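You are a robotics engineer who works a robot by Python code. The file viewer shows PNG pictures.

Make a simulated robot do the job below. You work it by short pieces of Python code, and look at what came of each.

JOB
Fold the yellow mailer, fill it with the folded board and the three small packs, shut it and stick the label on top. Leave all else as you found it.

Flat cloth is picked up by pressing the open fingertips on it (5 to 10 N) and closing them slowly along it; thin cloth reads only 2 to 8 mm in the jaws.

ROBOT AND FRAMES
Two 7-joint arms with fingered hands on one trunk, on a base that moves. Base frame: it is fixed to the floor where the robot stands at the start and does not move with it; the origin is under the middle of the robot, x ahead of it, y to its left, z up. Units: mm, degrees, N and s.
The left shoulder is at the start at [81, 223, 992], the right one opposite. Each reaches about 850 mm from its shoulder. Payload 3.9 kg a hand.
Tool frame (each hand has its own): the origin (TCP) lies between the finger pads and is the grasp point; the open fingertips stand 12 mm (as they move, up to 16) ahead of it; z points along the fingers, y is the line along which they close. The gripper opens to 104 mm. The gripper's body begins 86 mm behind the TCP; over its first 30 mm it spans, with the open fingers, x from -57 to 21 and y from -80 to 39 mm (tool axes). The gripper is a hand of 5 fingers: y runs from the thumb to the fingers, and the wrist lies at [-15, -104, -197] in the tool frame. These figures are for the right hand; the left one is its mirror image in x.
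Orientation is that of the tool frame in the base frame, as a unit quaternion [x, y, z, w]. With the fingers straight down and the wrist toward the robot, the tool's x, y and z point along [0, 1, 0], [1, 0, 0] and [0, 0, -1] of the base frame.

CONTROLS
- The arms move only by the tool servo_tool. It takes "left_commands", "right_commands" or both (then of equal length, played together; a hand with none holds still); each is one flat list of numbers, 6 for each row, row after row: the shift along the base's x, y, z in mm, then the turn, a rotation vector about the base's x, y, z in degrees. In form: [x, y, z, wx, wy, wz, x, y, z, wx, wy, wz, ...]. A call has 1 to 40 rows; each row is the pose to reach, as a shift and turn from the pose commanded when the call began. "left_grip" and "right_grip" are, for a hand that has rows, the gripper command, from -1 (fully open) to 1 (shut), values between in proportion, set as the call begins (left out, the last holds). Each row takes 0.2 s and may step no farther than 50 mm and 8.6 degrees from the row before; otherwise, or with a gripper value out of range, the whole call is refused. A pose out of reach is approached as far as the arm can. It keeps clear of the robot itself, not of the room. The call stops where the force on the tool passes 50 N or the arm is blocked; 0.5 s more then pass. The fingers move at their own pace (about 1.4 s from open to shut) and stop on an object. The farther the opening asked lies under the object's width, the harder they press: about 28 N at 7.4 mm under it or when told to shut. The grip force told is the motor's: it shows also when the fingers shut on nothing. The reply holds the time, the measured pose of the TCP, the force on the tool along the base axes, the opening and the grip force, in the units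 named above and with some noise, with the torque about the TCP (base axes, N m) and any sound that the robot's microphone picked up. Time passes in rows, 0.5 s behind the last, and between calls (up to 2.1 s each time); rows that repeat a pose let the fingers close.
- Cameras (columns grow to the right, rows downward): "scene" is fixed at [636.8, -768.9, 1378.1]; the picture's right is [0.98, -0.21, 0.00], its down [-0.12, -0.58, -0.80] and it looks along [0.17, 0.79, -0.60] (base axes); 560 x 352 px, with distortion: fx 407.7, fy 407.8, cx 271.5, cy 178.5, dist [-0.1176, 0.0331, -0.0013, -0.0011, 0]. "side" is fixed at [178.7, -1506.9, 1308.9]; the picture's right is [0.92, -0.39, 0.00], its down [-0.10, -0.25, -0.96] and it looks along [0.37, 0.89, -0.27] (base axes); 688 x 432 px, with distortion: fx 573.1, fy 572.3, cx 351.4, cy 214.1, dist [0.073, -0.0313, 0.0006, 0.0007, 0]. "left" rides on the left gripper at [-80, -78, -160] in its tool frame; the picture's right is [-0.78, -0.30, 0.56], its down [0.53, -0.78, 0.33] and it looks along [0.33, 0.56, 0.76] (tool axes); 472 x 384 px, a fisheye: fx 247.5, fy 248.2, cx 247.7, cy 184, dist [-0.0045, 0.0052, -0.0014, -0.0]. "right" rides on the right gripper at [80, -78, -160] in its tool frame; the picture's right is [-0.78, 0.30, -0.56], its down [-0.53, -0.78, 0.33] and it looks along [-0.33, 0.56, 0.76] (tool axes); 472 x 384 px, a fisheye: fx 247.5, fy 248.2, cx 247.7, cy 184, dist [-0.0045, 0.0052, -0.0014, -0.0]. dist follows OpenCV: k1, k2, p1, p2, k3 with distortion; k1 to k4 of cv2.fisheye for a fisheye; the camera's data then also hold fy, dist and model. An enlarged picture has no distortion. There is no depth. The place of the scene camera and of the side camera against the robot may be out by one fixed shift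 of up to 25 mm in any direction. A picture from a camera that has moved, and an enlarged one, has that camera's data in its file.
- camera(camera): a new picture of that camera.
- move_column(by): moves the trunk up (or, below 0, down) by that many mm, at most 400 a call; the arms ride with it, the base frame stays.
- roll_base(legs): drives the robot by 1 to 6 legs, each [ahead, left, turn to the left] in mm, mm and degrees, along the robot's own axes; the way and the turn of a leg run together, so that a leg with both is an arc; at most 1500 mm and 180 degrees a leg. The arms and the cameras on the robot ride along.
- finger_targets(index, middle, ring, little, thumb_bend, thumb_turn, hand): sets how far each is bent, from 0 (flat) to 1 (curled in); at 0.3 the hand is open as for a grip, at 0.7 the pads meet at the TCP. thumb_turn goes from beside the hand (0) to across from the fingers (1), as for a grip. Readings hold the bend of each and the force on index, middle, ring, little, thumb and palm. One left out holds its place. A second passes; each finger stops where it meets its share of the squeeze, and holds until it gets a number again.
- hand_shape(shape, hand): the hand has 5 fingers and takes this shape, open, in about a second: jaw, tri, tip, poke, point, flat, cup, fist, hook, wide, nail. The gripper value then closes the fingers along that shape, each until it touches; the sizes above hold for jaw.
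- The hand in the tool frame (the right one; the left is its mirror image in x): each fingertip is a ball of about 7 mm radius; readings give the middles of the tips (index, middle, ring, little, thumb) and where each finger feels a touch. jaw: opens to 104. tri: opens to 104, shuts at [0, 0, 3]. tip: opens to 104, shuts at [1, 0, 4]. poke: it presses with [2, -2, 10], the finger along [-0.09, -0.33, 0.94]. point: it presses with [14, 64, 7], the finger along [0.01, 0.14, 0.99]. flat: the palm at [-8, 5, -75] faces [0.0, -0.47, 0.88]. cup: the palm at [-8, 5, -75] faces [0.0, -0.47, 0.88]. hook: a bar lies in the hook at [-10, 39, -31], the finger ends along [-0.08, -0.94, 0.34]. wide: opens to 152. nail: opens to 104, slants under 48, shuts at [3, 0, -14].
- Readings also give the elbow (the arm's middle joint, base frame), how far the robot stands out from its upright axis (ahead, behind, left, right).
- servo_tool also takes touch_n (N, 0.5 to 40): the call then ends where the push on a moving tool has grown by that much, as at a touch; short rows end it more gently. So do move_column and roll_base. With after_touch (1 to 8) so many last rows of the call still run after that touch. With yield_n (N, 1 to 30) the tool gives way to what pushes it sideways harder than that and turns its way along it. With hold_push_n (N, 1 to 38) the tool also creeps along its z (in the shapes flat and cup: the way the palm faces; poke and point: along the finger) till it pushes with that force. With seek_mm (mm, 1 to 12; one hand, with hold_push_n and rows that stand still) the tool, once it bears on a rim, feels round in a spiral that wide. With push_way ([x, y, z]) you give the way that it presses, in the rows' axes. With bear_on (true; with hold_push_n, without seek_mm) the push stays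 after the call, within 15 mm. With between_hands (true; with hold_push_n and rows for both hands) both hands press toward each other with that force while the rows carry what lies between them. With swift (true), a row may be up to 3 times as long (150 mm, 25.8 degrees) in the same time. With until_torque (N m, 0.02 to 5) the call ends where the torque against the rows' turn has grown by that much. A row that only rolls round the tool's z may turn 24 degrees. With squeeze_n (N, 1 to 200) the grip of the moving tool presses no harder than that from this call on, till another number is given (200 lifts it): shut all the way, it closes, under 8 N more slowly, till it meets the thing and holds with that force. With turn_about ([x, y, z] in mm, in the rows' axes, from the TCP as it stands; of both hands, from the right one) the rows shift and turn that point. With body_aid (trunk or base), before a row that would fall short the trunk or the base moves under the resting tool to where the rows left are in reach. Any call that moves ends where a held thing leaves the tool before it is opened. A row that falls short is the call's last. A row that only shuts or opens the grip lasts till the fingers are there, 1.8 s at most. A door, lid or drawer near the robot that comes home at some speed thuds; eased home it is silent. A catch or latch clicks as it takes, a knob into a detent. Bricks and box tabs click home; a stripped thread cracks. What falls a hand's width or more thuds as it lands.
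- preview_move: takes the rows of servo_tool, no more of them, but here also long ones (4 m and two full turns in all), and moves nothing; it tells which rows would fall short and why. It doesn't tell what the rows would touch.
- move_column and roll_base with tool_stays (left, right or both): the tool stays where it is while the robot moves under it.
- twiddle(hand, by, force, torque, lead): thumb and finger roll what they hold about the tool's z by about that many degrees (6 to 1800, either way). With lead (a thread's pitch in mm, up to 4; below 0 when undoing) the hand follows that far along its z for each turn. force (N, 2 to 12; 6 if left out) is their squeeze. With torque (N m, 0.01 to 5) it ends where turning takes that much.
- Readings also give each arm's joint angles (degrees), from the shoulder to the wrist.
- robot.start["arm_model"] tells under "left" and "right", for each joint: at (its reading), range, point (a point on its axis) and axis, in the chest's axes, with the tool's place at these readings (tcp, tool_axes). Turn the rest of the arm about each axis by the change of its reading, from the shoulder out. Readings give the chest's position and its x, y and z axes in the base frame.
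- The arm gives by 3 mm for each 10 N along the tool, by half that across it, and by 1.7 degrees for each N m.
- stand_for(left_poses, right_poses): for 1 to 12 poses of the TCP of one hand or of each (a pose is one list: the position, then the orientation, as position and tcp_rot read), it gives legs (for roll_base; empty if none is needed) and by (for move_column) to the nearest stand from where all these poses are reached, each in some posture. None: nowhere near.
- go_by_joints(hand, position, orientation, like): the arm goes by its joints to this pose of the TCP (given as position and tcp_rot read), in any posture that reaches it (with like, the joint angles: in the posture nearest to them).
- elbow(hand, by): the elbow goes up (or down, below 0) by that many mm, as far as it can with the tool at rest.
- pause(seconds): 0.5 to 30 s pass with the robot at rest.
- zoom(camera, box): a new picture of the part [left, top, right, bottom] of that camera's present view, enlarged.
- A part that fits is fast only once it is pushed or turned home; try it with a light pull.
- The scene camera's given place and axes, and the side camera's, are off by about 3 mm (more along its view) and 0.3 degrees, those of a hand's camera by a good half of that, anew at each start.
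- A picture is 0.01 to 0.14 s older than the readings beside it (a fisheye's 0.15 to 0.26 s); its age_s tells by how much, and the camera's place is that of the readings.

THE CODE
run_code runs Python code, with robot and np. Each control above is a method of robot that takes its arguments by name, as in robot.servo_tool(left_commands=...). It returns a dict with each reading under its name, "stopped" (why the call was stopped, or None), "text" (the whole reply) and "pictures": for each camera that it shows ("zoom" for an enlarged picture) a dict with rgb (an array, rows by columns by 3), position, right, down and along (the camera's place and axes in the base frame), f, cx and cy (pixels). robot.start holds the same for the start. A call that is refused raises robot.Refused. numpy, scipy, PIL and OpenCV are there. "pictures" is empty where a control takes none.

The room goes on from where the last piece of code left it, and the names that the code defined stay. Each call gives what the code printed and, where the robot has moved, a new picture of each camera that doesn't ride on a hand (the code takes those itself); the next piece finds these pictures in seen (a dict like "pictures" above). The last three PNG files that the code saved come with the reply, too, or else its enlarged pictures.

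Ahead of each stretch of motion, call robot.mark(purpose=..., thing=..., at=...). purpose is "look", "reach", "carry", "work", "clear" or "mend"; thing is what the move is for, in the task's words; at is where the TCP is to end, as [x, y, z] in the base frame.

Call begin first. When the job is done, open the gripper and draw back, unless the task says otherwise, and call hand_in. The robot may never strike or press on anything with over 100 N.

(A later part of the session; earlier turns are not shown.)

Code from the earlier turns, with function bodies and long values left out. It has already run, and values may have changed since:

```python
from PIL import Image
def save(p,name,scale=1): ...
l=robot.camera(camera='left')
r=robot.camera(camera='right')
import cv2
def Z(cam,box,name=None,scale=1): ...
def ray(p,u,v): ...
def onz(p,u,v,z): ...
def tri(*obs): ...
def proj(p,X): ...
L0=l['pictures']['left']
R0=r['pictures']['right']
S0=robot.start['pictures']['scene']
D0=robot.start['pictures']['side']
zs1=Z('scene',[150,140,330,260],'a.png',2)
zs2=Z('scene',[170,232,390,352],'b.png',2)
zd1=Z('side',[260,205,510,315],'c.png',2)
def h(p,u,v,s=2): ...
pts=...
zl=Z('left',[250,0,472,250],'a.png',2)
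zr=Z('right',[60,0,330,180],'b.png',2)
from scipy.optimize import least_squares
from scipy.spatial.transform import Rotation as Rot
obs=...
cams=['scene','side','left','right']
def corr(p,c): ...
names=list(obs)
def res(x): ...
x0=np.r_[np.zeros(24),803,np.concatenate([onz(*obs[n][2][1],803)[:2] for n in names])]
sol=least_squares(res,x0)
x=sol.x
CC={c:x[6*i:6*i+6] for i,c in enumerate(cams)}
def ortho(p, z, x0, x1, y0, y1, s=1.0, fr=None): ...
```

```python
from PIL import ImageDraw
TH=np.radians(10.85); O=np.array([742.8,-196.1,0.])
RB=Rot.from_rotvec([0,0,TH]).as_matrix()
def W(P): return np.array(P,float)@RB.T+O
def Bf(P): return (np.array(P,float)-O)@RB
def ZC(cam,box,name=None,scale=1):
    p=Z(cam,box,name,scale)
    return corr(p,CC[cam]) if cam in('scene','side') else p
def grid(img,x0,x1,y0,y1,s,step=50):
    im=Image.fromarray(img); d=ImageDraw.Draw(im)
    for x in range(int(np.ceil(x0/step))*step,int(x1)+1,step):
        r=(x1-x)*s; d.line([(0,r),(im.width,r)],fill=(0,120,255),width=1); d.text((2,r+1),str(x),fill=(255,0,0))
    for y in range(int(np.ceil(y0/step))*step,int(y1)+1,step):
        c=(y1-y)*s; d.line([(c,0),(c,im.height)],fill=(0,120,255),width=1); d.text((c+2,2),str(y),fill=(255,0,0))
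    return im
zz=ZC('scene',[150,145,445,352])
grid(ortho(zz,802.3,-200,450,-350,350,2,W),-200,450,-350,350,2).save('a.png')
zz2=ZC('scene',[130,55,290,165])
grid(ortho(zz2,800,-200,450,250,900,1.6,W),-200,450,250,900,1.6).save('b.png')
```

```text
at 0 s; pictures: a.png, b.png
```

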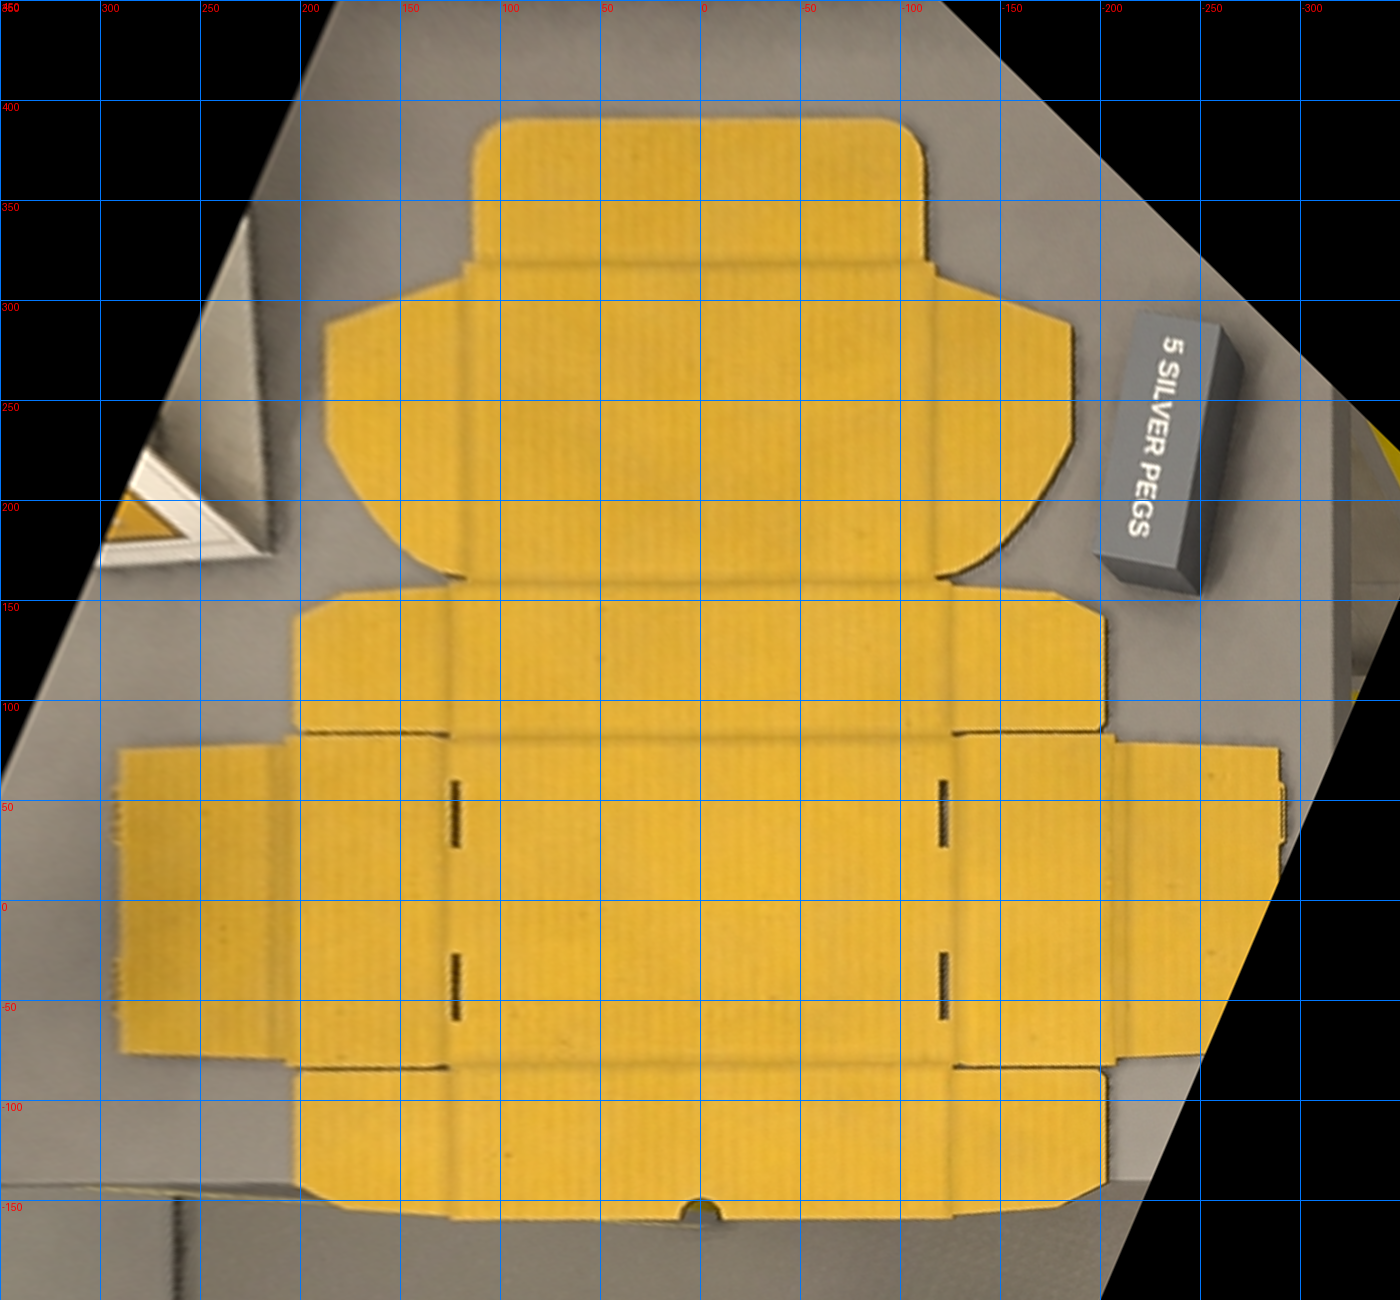

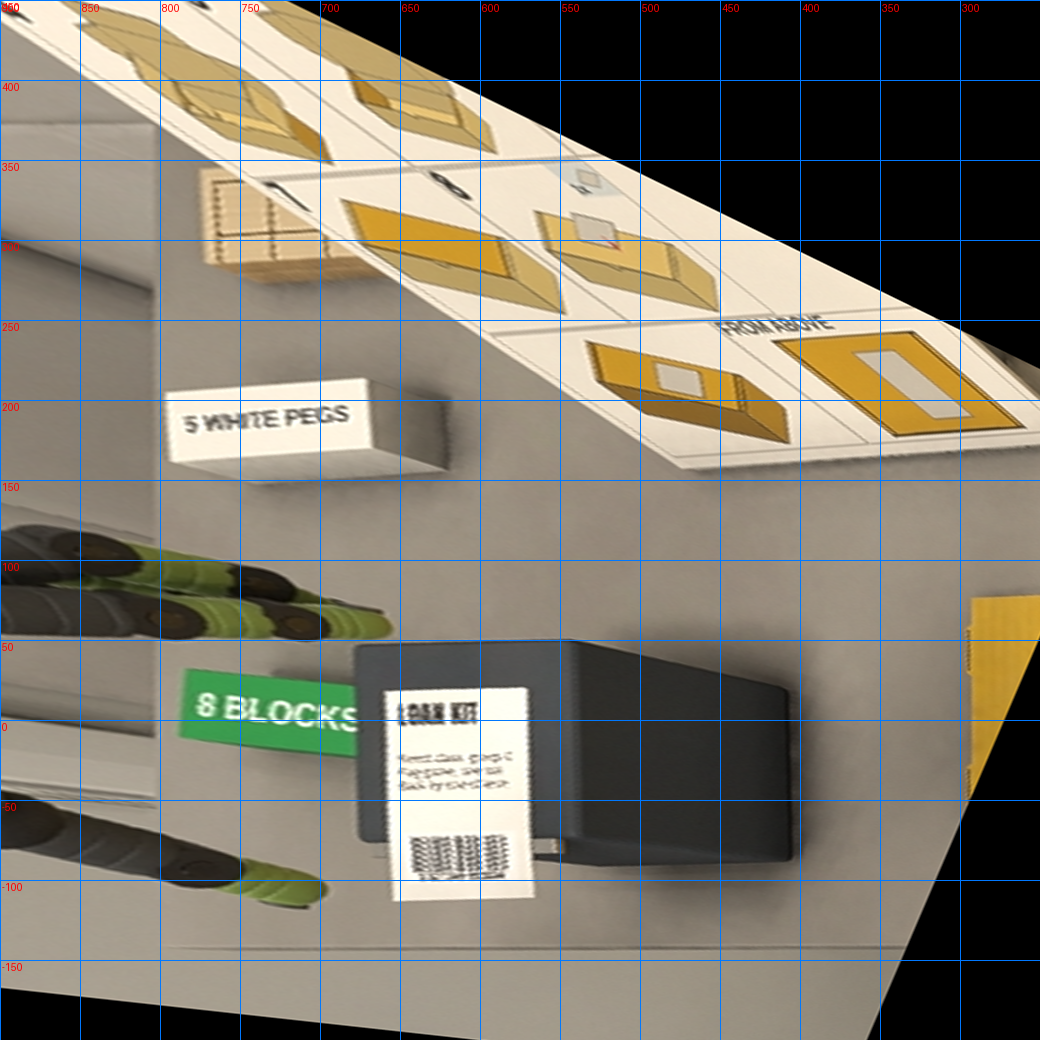

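```python
p1=ZC('side',[375,265,455,310],'a.png',1.6)
p2=ZC('side',[425,228,505,280],'b.png',1.6)
p3=ZC('side',[235,135,315,235],'c.png',1.6)
for n in names:
    o=[(corr(p,CC[c]),u,v) for c,(p,u,v) in obs[n]]
    X,e=tri(*o); print(n,Bf(X),e)
```

```text
Lin near [-75.8 288.2 802.4] [0.6, 0.4, 0.9, 0.5]
Lin far [ 75.4 288.3 802.3] [0.6, 0.4, 0.3, 0.5]
slot Ln [-43.2 122.3 801.9] [0.1, 0.1, 0.1, 0.0]
slot Lf [ 43.1 122.1 802.2] [0.3, 0.1, 0.3, 0.1]
slot Rf [  43.1 -122.4  802.9] [0.2, 0.1, 0.4, 0.4]
slot Rn [ -43.1 -121.9  802.6] [0.3, 0.4, 0.5, 0.2]
Rin far [  75.9 -289.5  802. ] [0.1, 0.5, 0.2, 0.3]
Lwing [287.2 184.7 802.5] [0.6, 0.4, 1.1, 0.4]
at 0 s; pictures: a.png, b.png, c.png
```

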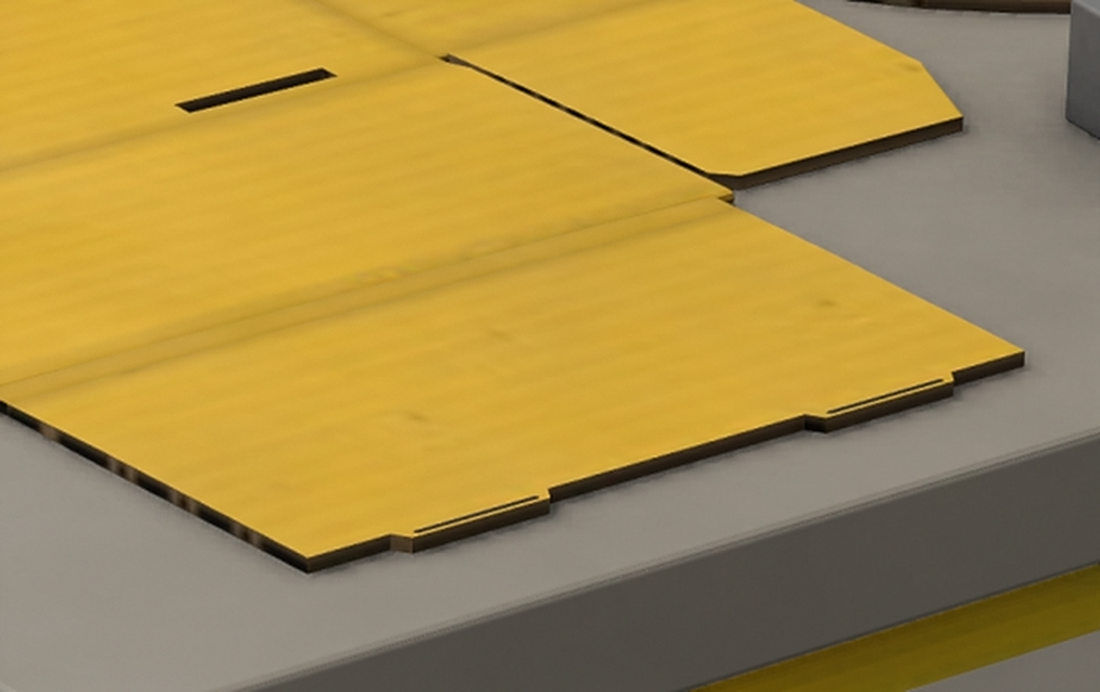

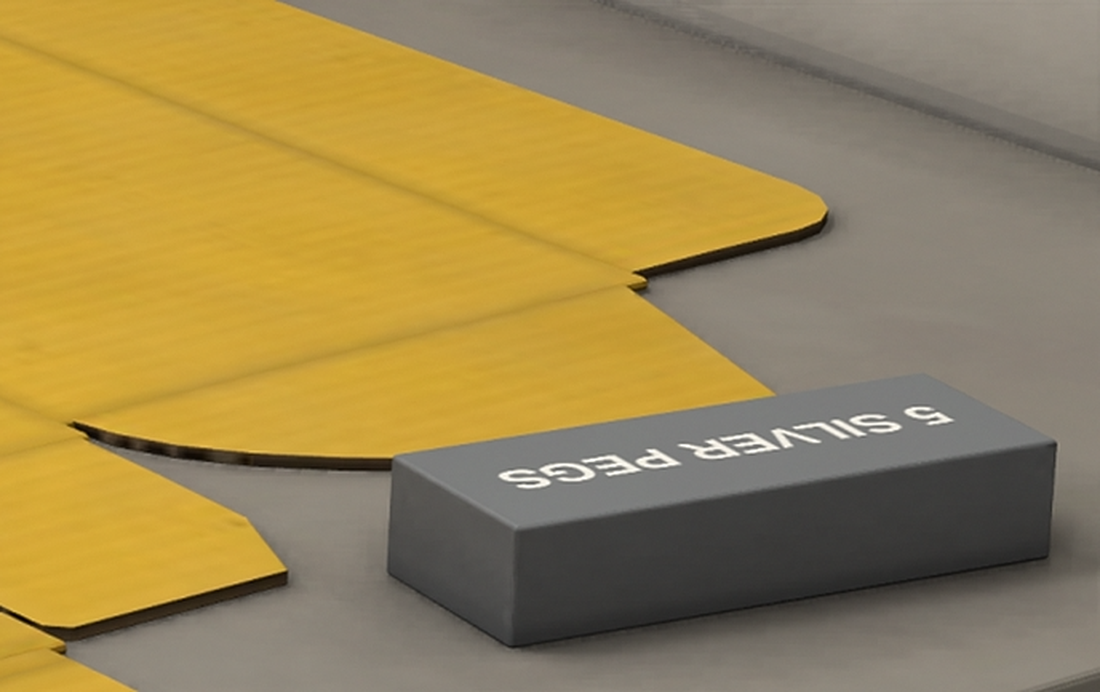

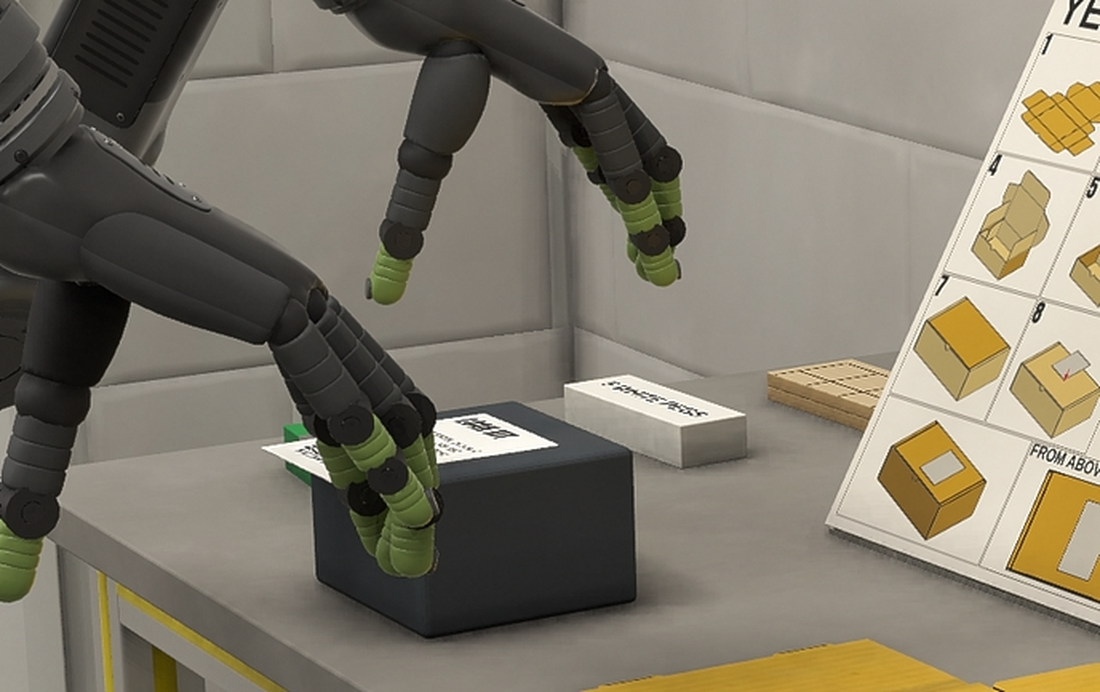

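```python
Sc=corr(S0,CC['scene']); Dc=corr(D0,CC['side'])
print('robot in box frame',Bf([0,0,0]))
for nm,(u,v) in {'leg FR':(385,431),'leg FL':(227,401),'leg BL':(335,365)}.items(): print(nm,Bf(onz(Dc,u,v,0)))
for zt in (150,200,250):
    print(zt,[onz(Sc,u,v,zt)[:2] for u,v in [(70,295),(92,312),(103,345)]],[onz(R0,(u-944)/2,v/2,zt)[:2] for u,v in [(1000,490),(1075,545),(1100,650)]])
pa=ZC('side',[0,250,560,432],'a.png',1.6)
pb=ZC('side',[225,175,335,240],'b.png',1.6)
pc=ZC('scene',[140,65,280,152],'c.png',2)
```

```text
robot in box frame [-692.6  332.4    0. ]
leg FR [314.6 253.6   0. ]
leg FL [-92.  746.4   0. ]
leg BL [404.4 739.7   0. ]
150 [array([102.6, 282.5]), array([195.8, 188.6]), array([248.4,  44.5])] [array([258.8,  61.7]), array([ 255.1, -117.8]), array([  99.6, -240.8])]
200 [array([124.9, 239.5]), array([214.3, 149.4]), array([264.7,  11.2])] [array([261.8,  47.1]), array([ 258.2, -123.5]), array([ 110.5, -240.3])]
250 [array([147.2, 196.6]), array([232.8, 110.3]), array([281.1, -22.1])] [array([264.8,  32.4]), array([ 261.4, -129.2]), array([ 121.5, -239.8])]
at 0 s; pictures: a.png, b.png, c.png
```

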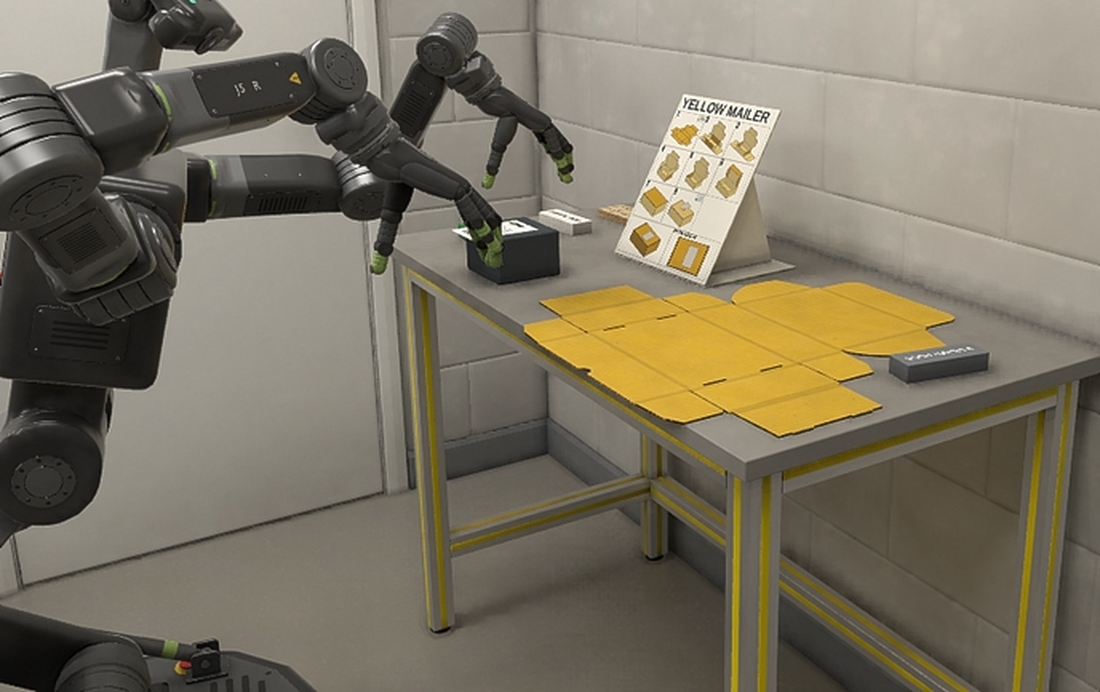

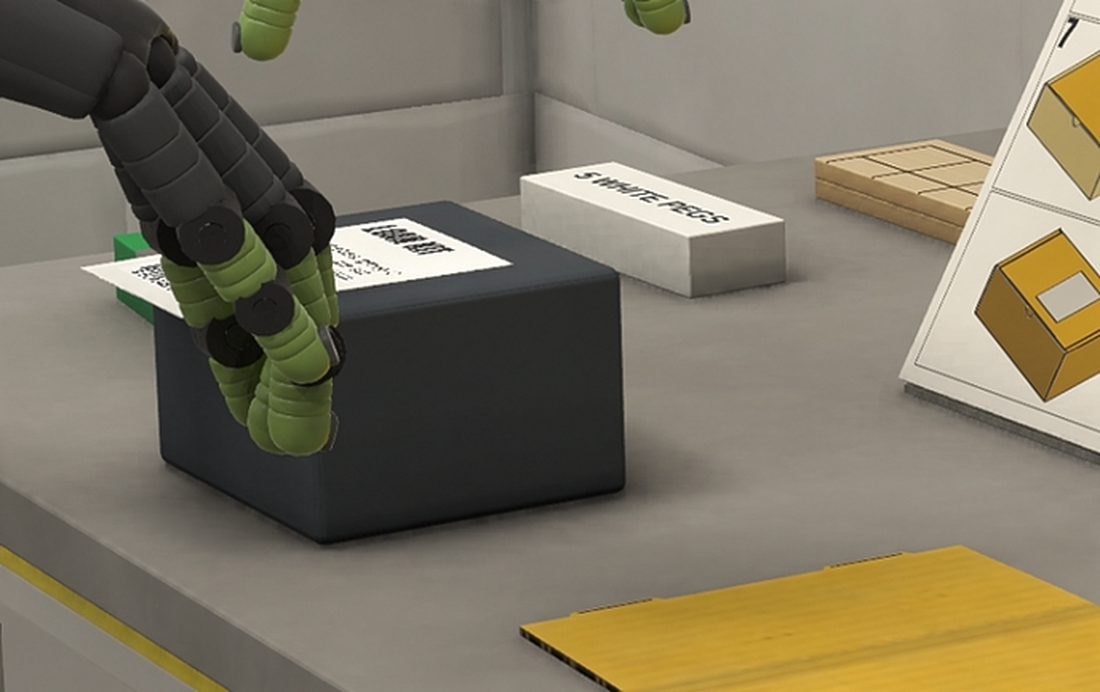

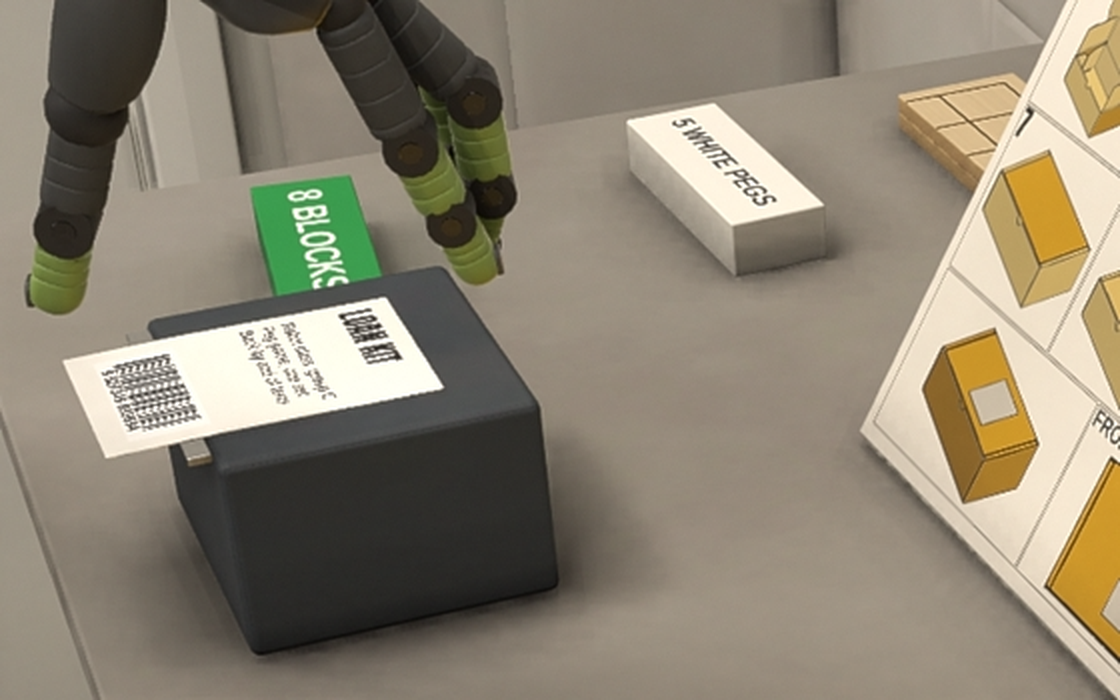

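```python
AM=robot.start['arm_model']
def fk(hand,q):
    m=AM[hand]; R=np.eye(3); t=np.zeros(3); P=[]
    for i in range(7):
        a=np.array(m['axis'][i]); p=np.array(m['point'][i])
        P.append(R@p+t)
        Ri=Rot.from_rotvec(a/np.linalg.norm(a)*np.radians(q[i]-m['at'][i])).as_matrix()
        t=R@(p-Ri@p)+t; R=R@Ri
    return R@np.array(m['tcp'])+t, R@np.array(m['tool_axes']).T, P
R_DOWN=np.array([[0,1,0],[1,0,0],[0,0,-1.]]).T
def ori(yaw=0,pitch=0,roll=0):
    # box frame. yaw: heading of tool y (left +); pitch: z swings toward the heading; roll: about the heading axis
    return Rot.from_euler('ZXY',[yaw,roll,-pitch],degrees=True).as_matrix()@R_DOWN
def ik(hand,p,R,q0=None):
    m=AM[hand]; lo,hi=np.array(m['range']).T
    if q0 is None: q0=np.array([40,50,0,90,60*(1 if hand=='right' else 1),-50,20.])
    def f(q):
        pp,RR,_=fk(hand,q)
        return np.r_[pp-p,200*Rot.from_matrix(RR@R.T).as_rotvec(),0.5*((q-(lo+hi)/2)/((hi-lo)/2))**3]
    s=least_squares(f,np.clip(q0,lo+1,hi-1),bounds=(lo,hi),max_nfev=60)
    return s.x,np.linalg.norm(s.fun[:6]),np.min(np.minimum(s.x-lo,hi-s.x))
CH=np.array(robot.start['chest axes']).T
def test(ub,vb,dz,poses):
    out=[]
    for hand,p,o in poses:
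        c=np.array([ub+44,vb,1000.7+dz])
        q,e,mg=ik(hand,CH.T@(np.array(p)-c),CH.T@ori(*o),np.array(AM['right']['at'],float))
        out.append('%s'%(int(mg) if e<2 else 'X%d'%e))
    return out
poses=[('left',(-60,40,810),(-60,0)),('left',(30,20,810),(-90,0)),('right',(-320,-40,770),(0,28)),('right',(-200,-40,850),(0,28)),('right',(-60,-130,830),(90,0)),('left',(-60,130,830),(-90,0)),
('right',(-250,-250,770),(20,28)),('left',(-250,250,770),(-20,28)),('right',(60,-150,950),(60,30)),('right',(20,0,1050),(30,30)),('right',(215,-240,815),(80,0)),('right',(-80,0,830),(0,0)),('left',(-80,0,830),(0,0))]
for ub in(-720,-650,-580,-520):
    for dz in (0,120,240): print(ub,dz,test(ub,0,dz,poses))
```

```text
-720 0 ['X41', 'X127', 'X62', 'X21', 'X29', 'X29', '5', '5', 'X28', 'X54', 'X189', 'X73', 'X74']
-720 120 ['X69', 'X153', '14', 'X49', 'X46', 'X47', '18', '18', 'X37', 'X43', 'X162', 'X94', 'X96']
-720 240 ['33', 'X66', '34', 'X107', '16', '16', '39', '38', 'X10', 'X62', 'X184', 'X145', 'X147']
-650 0 ['X7', 'X85', 'X109', 'X30', '2', '2', 'X19', 'X20', '1', 'X21', 'X137', 'X54', 'X56']
-650 120 ['X34', 'X111', '9', 'X56', 'X5', 'X6', '10', '9', '1', 'X9', 'X112', 'X74', 'X76']
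-650 240 ['45', 'X20', '26', '25', '45', '45', '31', '31', '51', 'X26', 'X133', 'X124', 'X125']
-580 0 ['1', 'X48', 'X157', 'X69', '10', '10', 'X48', 'X49', '10', '0', 'X87', 'X45', 'X47']
-580 120 ['X6', 'X74', '7', 'X78', '2', '2', '3', '3', '9', '0', 'X65', 'X63', 'X65']
-580 240 ['45', '33', '20', '16', '45', '44', '26', '26', '53', 'X2', 'X84', 'X111', 'X113']
-520 0 ['4', 'X20', 'X197', 'X108', '16', '16', 'X59', 'X61', '16', '2', 'X46', 'X44', 'X46']
-520 120 ['0', 'X46', '9', 'X116', '36', '36', '1', '1', '17', '2', 'X25', 'X62', 'X63']
-520 240 ['39', '42', '22', '15', '46', '46', '24', '24', '49', '0', 'X45', 'X108', 'X109']
at 0 s; pictures: none, as the robot has not moved
```

```python
def test(ub,vb,dz,poses):
    out=[]
    for hand,p,o in poses:
        c=np.array([ub+44,vb,1000.7+dz]); best=None
        sg=1
        for q0 in ([50,50,0,80,90,-60,40],[70,30,-30,80,40,-80,40],[30,80,0,100,100,-60,0]):
            q,e,mg=ik(hand,CH.T@(np.array(p)-c),CH.T@ori(*o),np.array(q0,float))
            sc=(e<2)*1000+mg-e
            if best is None or sc>best[0]: best=(sc,q,e,mg)
            if e<2 and mg>20: break
        _,q,e,mg=best
        out.append('%3s'%(int(mg) if e<2 else 'X%d'%e))
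    return ' '.join(out)
import time; t=time.time()
for ub in(-680,-600,-530):
    for dz in (100,200): print(ub,dz,test(ub,0,dz,poses))
print(time.time()-t)
print(CH, fk('left',AM['left']['at'])[1])
```

```text
-680 100  46 X17   8  12  35  36  10  10  46  46 X131  29  29
-680 200  39 X31  24  23  40  40  26  26  42  45 X146  34  34
-600 100  43  36   4   1  36  36   2   1  51  36 X76  21  20
-600 200  47  31  21  14  41  40  19  19  53  35 X90  25  25
-530 100  28  41   5 X15  37  37  X6  X7  44  22 X30  22  22
-530 200  36  40  22   9  41  41  16  16  49  20 X43  19  17
52.74354434013367
[[ 1.   0.   0.3]
 [ 0.   1.  -0. ]
 [-0.3  0.   1. ]] [[-0.   1.   0.3]
 [ 1.   0.  -0. ]
 [-0.   0.3 -1. ]]
at 0 s; pictures: none, as the robot has not moved
```

```python
from scipy.interpolate import PchipInterpolator
from scipy.spatial.transform import RotationSpline, Slerp
ST={'last':robot.start}
def upd(r):
    ST['last']=r; return r
def pose(hand,r=None):
    r=r or ST['last']
    return Bf(r[hand+'_position']), RB.T@Rot.from_quat(r[hand+'_tcp_rot']).as_matrix()
def tips(hand,r=None):
    r=r or ST['last']; p,R=pose(hand,r); return np.array(r[hand+'_fingertips'])@R.T+p
def ypr(R):
    a=Rot.from_matrix(R@R_DOWN.T).as_euler('ZXY',degrees=True); return np.array([a[0],-a[2],a[1]])
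def show(r=None,hands=('left','right')):
    r=r or ST['last']
    print('t',r['time'],'stopped:',r['stopped'],'|',[l for l in r['text'].split('\n') if not l.startswith(('left_','right_','time','trunk','robot x','stands','chest'))])
    for hd in hands:
        p,R=pose(hd,r)
        print(hd,p,'ypr',ypr(R),'F',np.array(r[hd+'_ft_force'])@RB,'w',r[hd+'_width'],'ff',r[hd+'_finger forces'],'q',np.round(r[hd+'_joint angles']).astype(int).tolist(),'elb',Bf(r[hd+'_elbow']).round())
        print('   tips',tips(hd,r).round(1).tolist())
def mark(purpose,thing,at): robot.mark(purpose=purpose,thing=thing,at=[float(a) for a in W(at)])
mark('reach','yellow mailer',[20,100,1184])
r=upd(robot.move_column(by=200)); show()
x,y,hd=r['robot x, y, heading']; tgt=W([-600,0,0]); d=Rot.from_euler('z',-hd,degrees=True).apply(tgt-[x,y,0])
r=upd(robot.roll_base(legs=[[float(d[0]),float(d[1]),10.85-hd]])); show(); print(r['text'])
```

```text
t 3.1 stopped: None | []
left [ -74.2  314.9 1183. ] ypr [-10.8   0.2   0. ] F [ 0.3  0.6 -0.5] w 103.6 ff [0.2, 0.0, 0.1, 0.1, 0.1, 0.0] q [81, 7, -33, 74, 28, -107, 30] elb [-312.  516. 1167.]
   tips [[-18.4, 298.2, 1180.9], [-13.9, 314.4, 1179.0], [-10.2, 331.1, 1183.4], [-9.9, 346.2, 1201.5], [-133.1, 325.8, 1180.7]]
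right [-362.4  -47.8 1186.5] ypr [-10.9  -0.1   0.1] F [ 0.1 -0.3 -0.2] w 103.4 ff [0.0, 0.0, 0.0, 0.0, 0.0, 0.0] q [0, 124, 19, 122, 102, -56, 45] elb [-745. -156. 1398.]
   tips [[-303.7, -53.7, 1183.4], [-307.6, -69.4, 1182.0], [-310.2, -86.3, 1185.3], [-314.7, -100.4, 1205.3], [-419.9, -36.4, 1184.5]]
t 6.1 stopped: None | []
left [  41.3  106.5 1183.8] ypr [-0.3 -0.2  0. ] F [-0.   0.4 -0.7] w 103.6 ff [0.1, 0.0, 0.1, 0.0, 0.0, 0.0] q [81, 7, -33, 73, 28, -107, 30] elb [-228.  260. 1170.]
   tips [[99.3, 100.3, 1181.3], [100.6, 117.1, 1179.4], [101.2, 134.2, 1183.8], [99.0, 149.1, 1201.9], [-18.5, 106.4, 1181.9]]
right [-173.5 -304.8 1187.3] ypr [-0.3  0.1  0.1] F [ 0.6 -0.   0.1] w 103.4 ff [0.0, 0.0, 0.0, 0.0, 0.0, 0.0] q [0, 124, 19, 122, 103, -57, 45] elb [-536. -480. 1398.]
   tips [[-114.7, -299.8, 1184.4], [-115.6, -316.0, 1183.0], [-115.1, -333.0, 1186.3], [-117.0, -347.7, 1206.2], [-232.1, -304.1, 1185.1]]
time: 6.1
left_position: [763.3, -83.7, 1183.8]
left_tcp_rot: [0.639, 0.769, -0.001, -0.001]
left_ft_force: [-0.1, 0.4, -0.7]
left_ft_torque: [0.0, 0.01, 0.0]
left_width: 103.6
left_grip_force: 0.0
left_shape: jaw
left_bend: [0.3, 0.3, 0.3, 0.3, 0.3, 0.97]
left_finger forces: [0.1, 0.0, 0.1, 0.0, 0.0, 0.0]
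left_fingertips: [[-5.9, 58.0, 2.3], [10.9, 59.3, 4.2], [28.0, 59.8, -0.2], [42.9, 57.4, -18.3], [-0.4, -59.8, 2.1]]
left_joint angles: [80.9, 7.3, -32.6, 73.1, 27.8, -107.0, 29.8]
left_elbow: [470.0, 16.5, 1169.8]
right_position: [629.8, -528.1, 1187.3]
right_tcp_rot: [0.639, 0.769, 0.001, 0.0]
right_ft_force: [0.6, 0.1, 0.1]
right_ft_torque: [0.01, -0.01, 0.02]
right_width: 103.4
right_grip_force: 0.2
right_shape: jaw
right_bend: [0.3, 0.3, 0.3, 0.3, 0.3, 0.97]
right_finger forces: [0.0, 0.0, 0.0, 0.0, 0.0, 0.0]
right_fingertips: [[5.3, 58.7, 3.0], [-10.9, 57.9, 4.4], [-27.9, 58.5, 1.1], [-42.6, 56.7, -18.9], [0.4, -58.6, 2.1]]
right_joint angles: [0.0, 124.2, 18.9, 121.6, 102.6, -56.7, 44.8]
right_elbow: [306.9, -768.8, 1398.2]
trunk travel left (down, up): [-324.0, 68.0]
robot x, y, heading: [182.8, -292.8, 10.7]
stands out: [686.0, 352.0, 326.0, 573.0]
chest position: [158.6, -300.0, 1209.8]
chest axes: [[0.9829, 0.1832, -0.019], [-0.1832, 0.9831, 0.0012], [0.0188, 0.0023, 0.9998]]
at 6 s; pictures: scene, side
```

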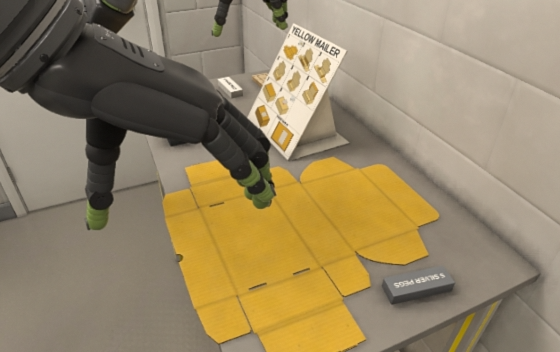

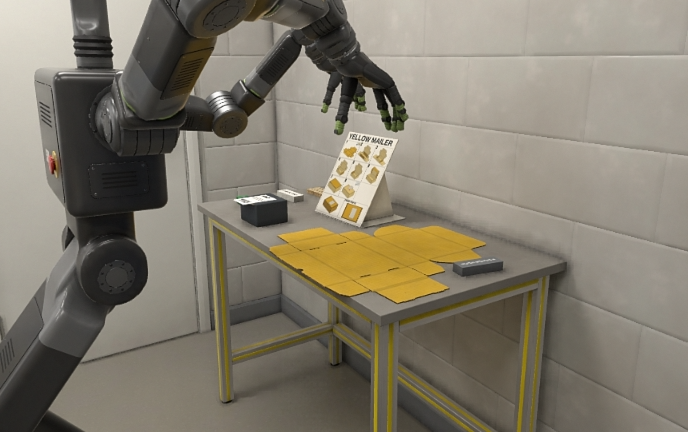

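```python
L1=robot.camera(camera='left')['pictures']['left']; R1=robot.camera(camera='right')['pictures']['right']
Image.fromarray(np.hstack([L1['rgb'],R1['rgb']])).resize((1888,768),Image.LANCZOS).save('a.png')
grid(ortho(R1,802.3,-200,450,-350,350,1.5,W),-200,450,-350,350,1.5).save('b.png')
ph=ZC('scene',[0,0,300,240],'c.png',2)
```

```text
at 6 s; pictures: a.png, b.png, c.png
```

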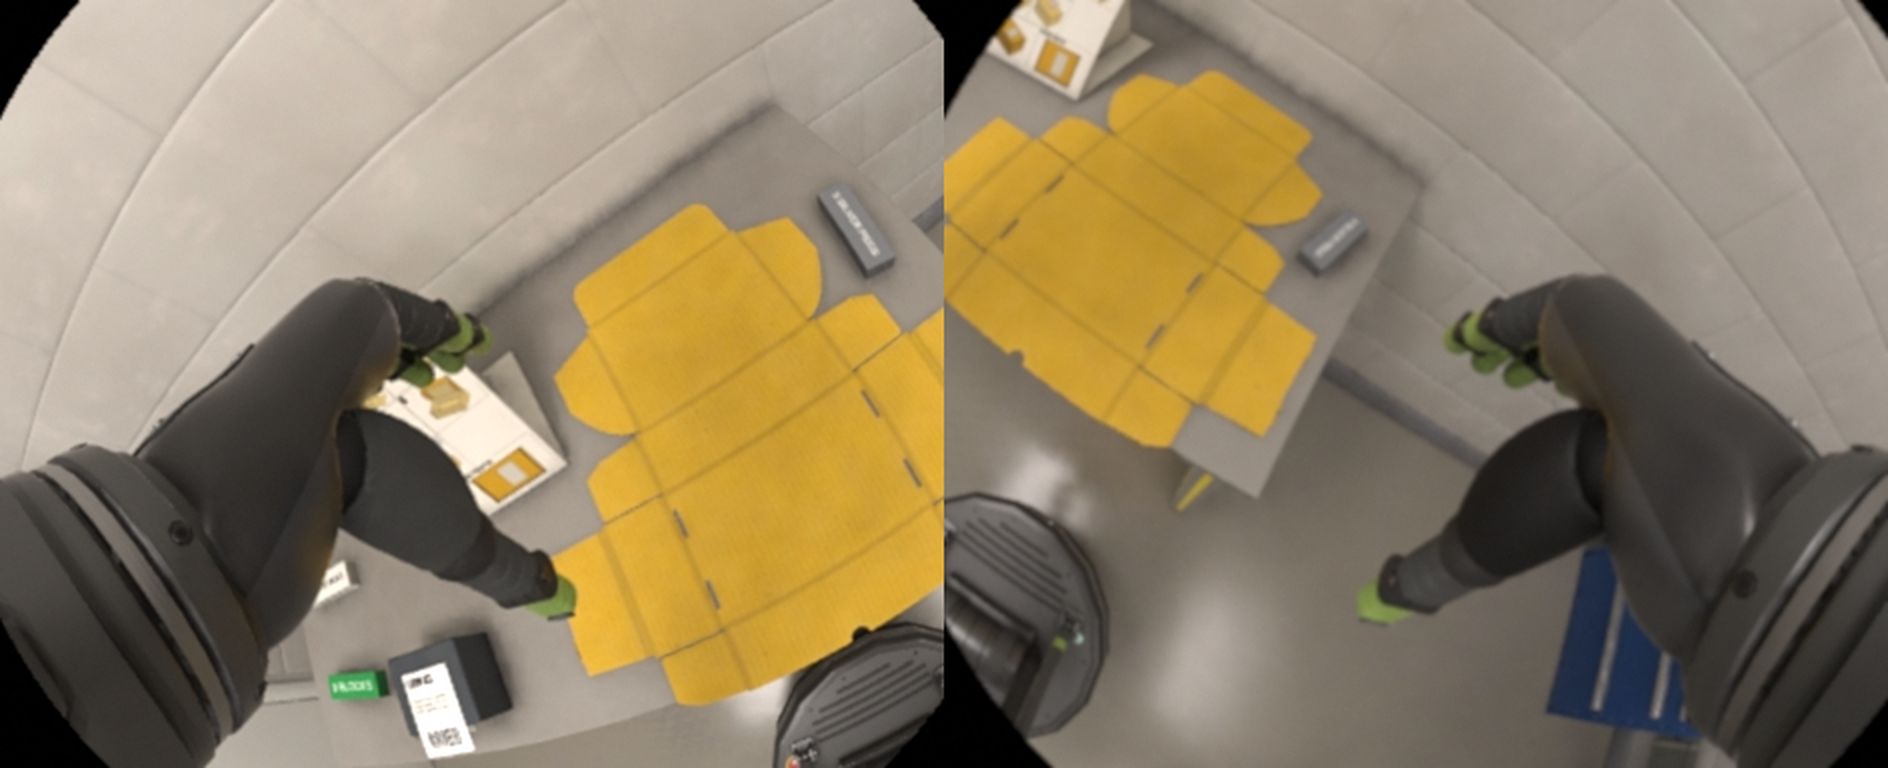

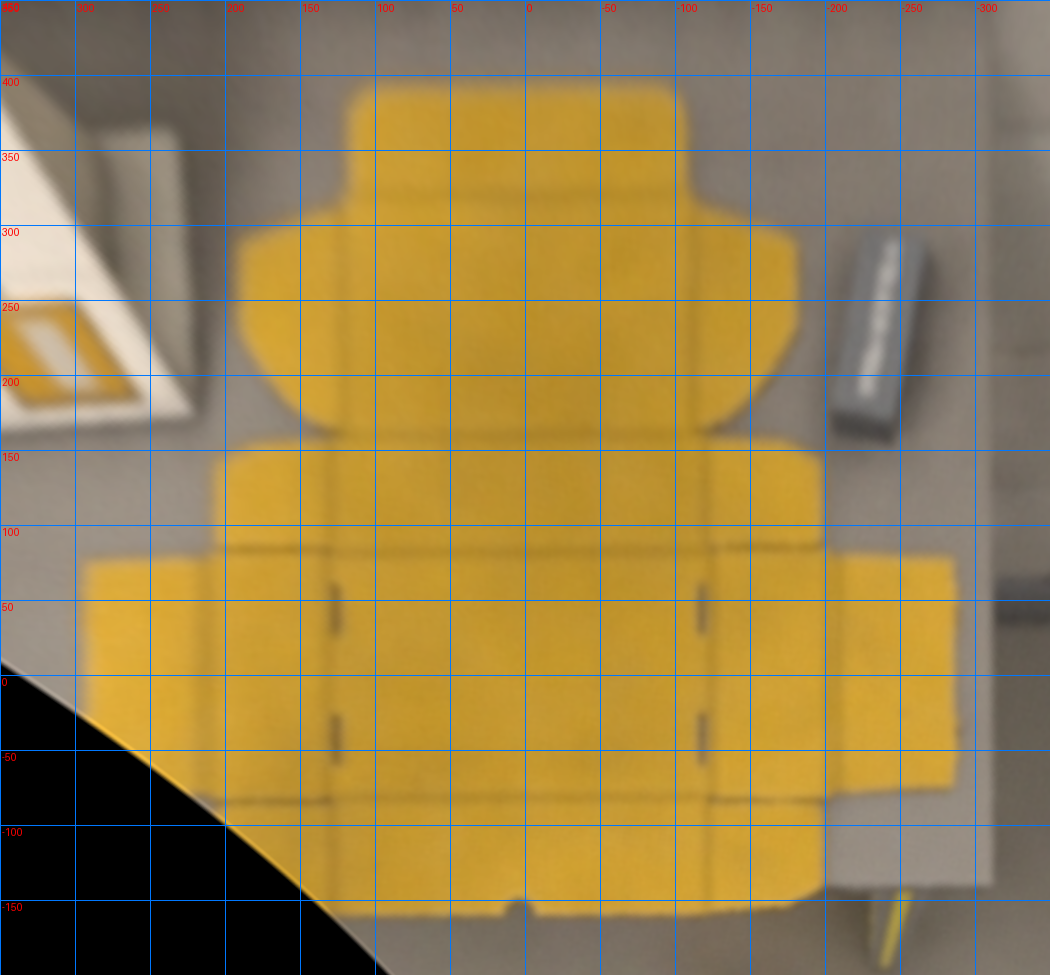

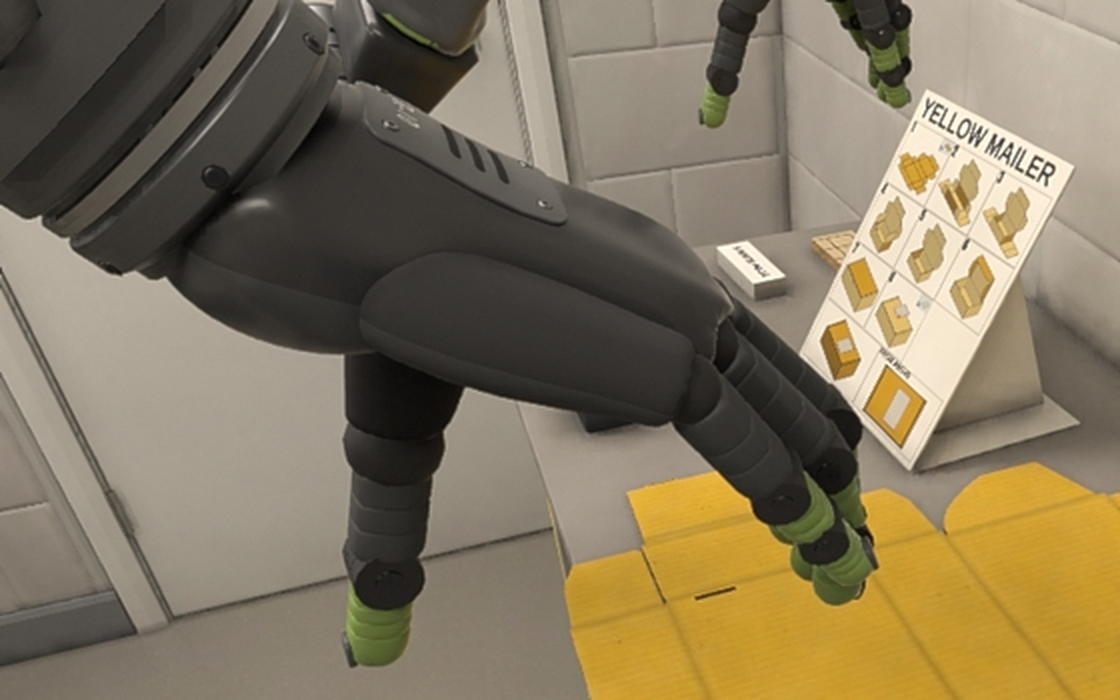

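```python
def overlay(p,pts,name,scale=2,lines=None):
    im=Image.fromarray(p['rgb']).resize((int(p['rgb'].shape[1]*scale),int(p['rgb'].shape[0]*scale)),Image.LANCZOS); d=ImageDraw.Draw(im)
    if pts is not None and len(pts):
        for u,v in (proj(p,W(pts))+.5)*scale-.5: d.ellipse([u-3,v-3,u+3,v+3],outline=(255,0,0))
    for ln in lines or []:
        uv=(proj(p,W(ln))+.5)*scale-.5; d.line([tuple(a) for a in uv],fill=(255,0,255),width=1)
    if name: im.save(name)
    return im
T=np.vstack([tips('left'),tips('right')])
overlay(ph,T,'a.png')
pd_=ZC('side',[315,75,425,145]); overlay(pd_,T,'b.png',1.6)
grid(ortho(L1,802.3,-200,450,-350,350,1.5,W),-200,450,-350,350,1.5).save('c.png')
```

```text
at 6 s; pictures: a.png, b.png, c.png
```

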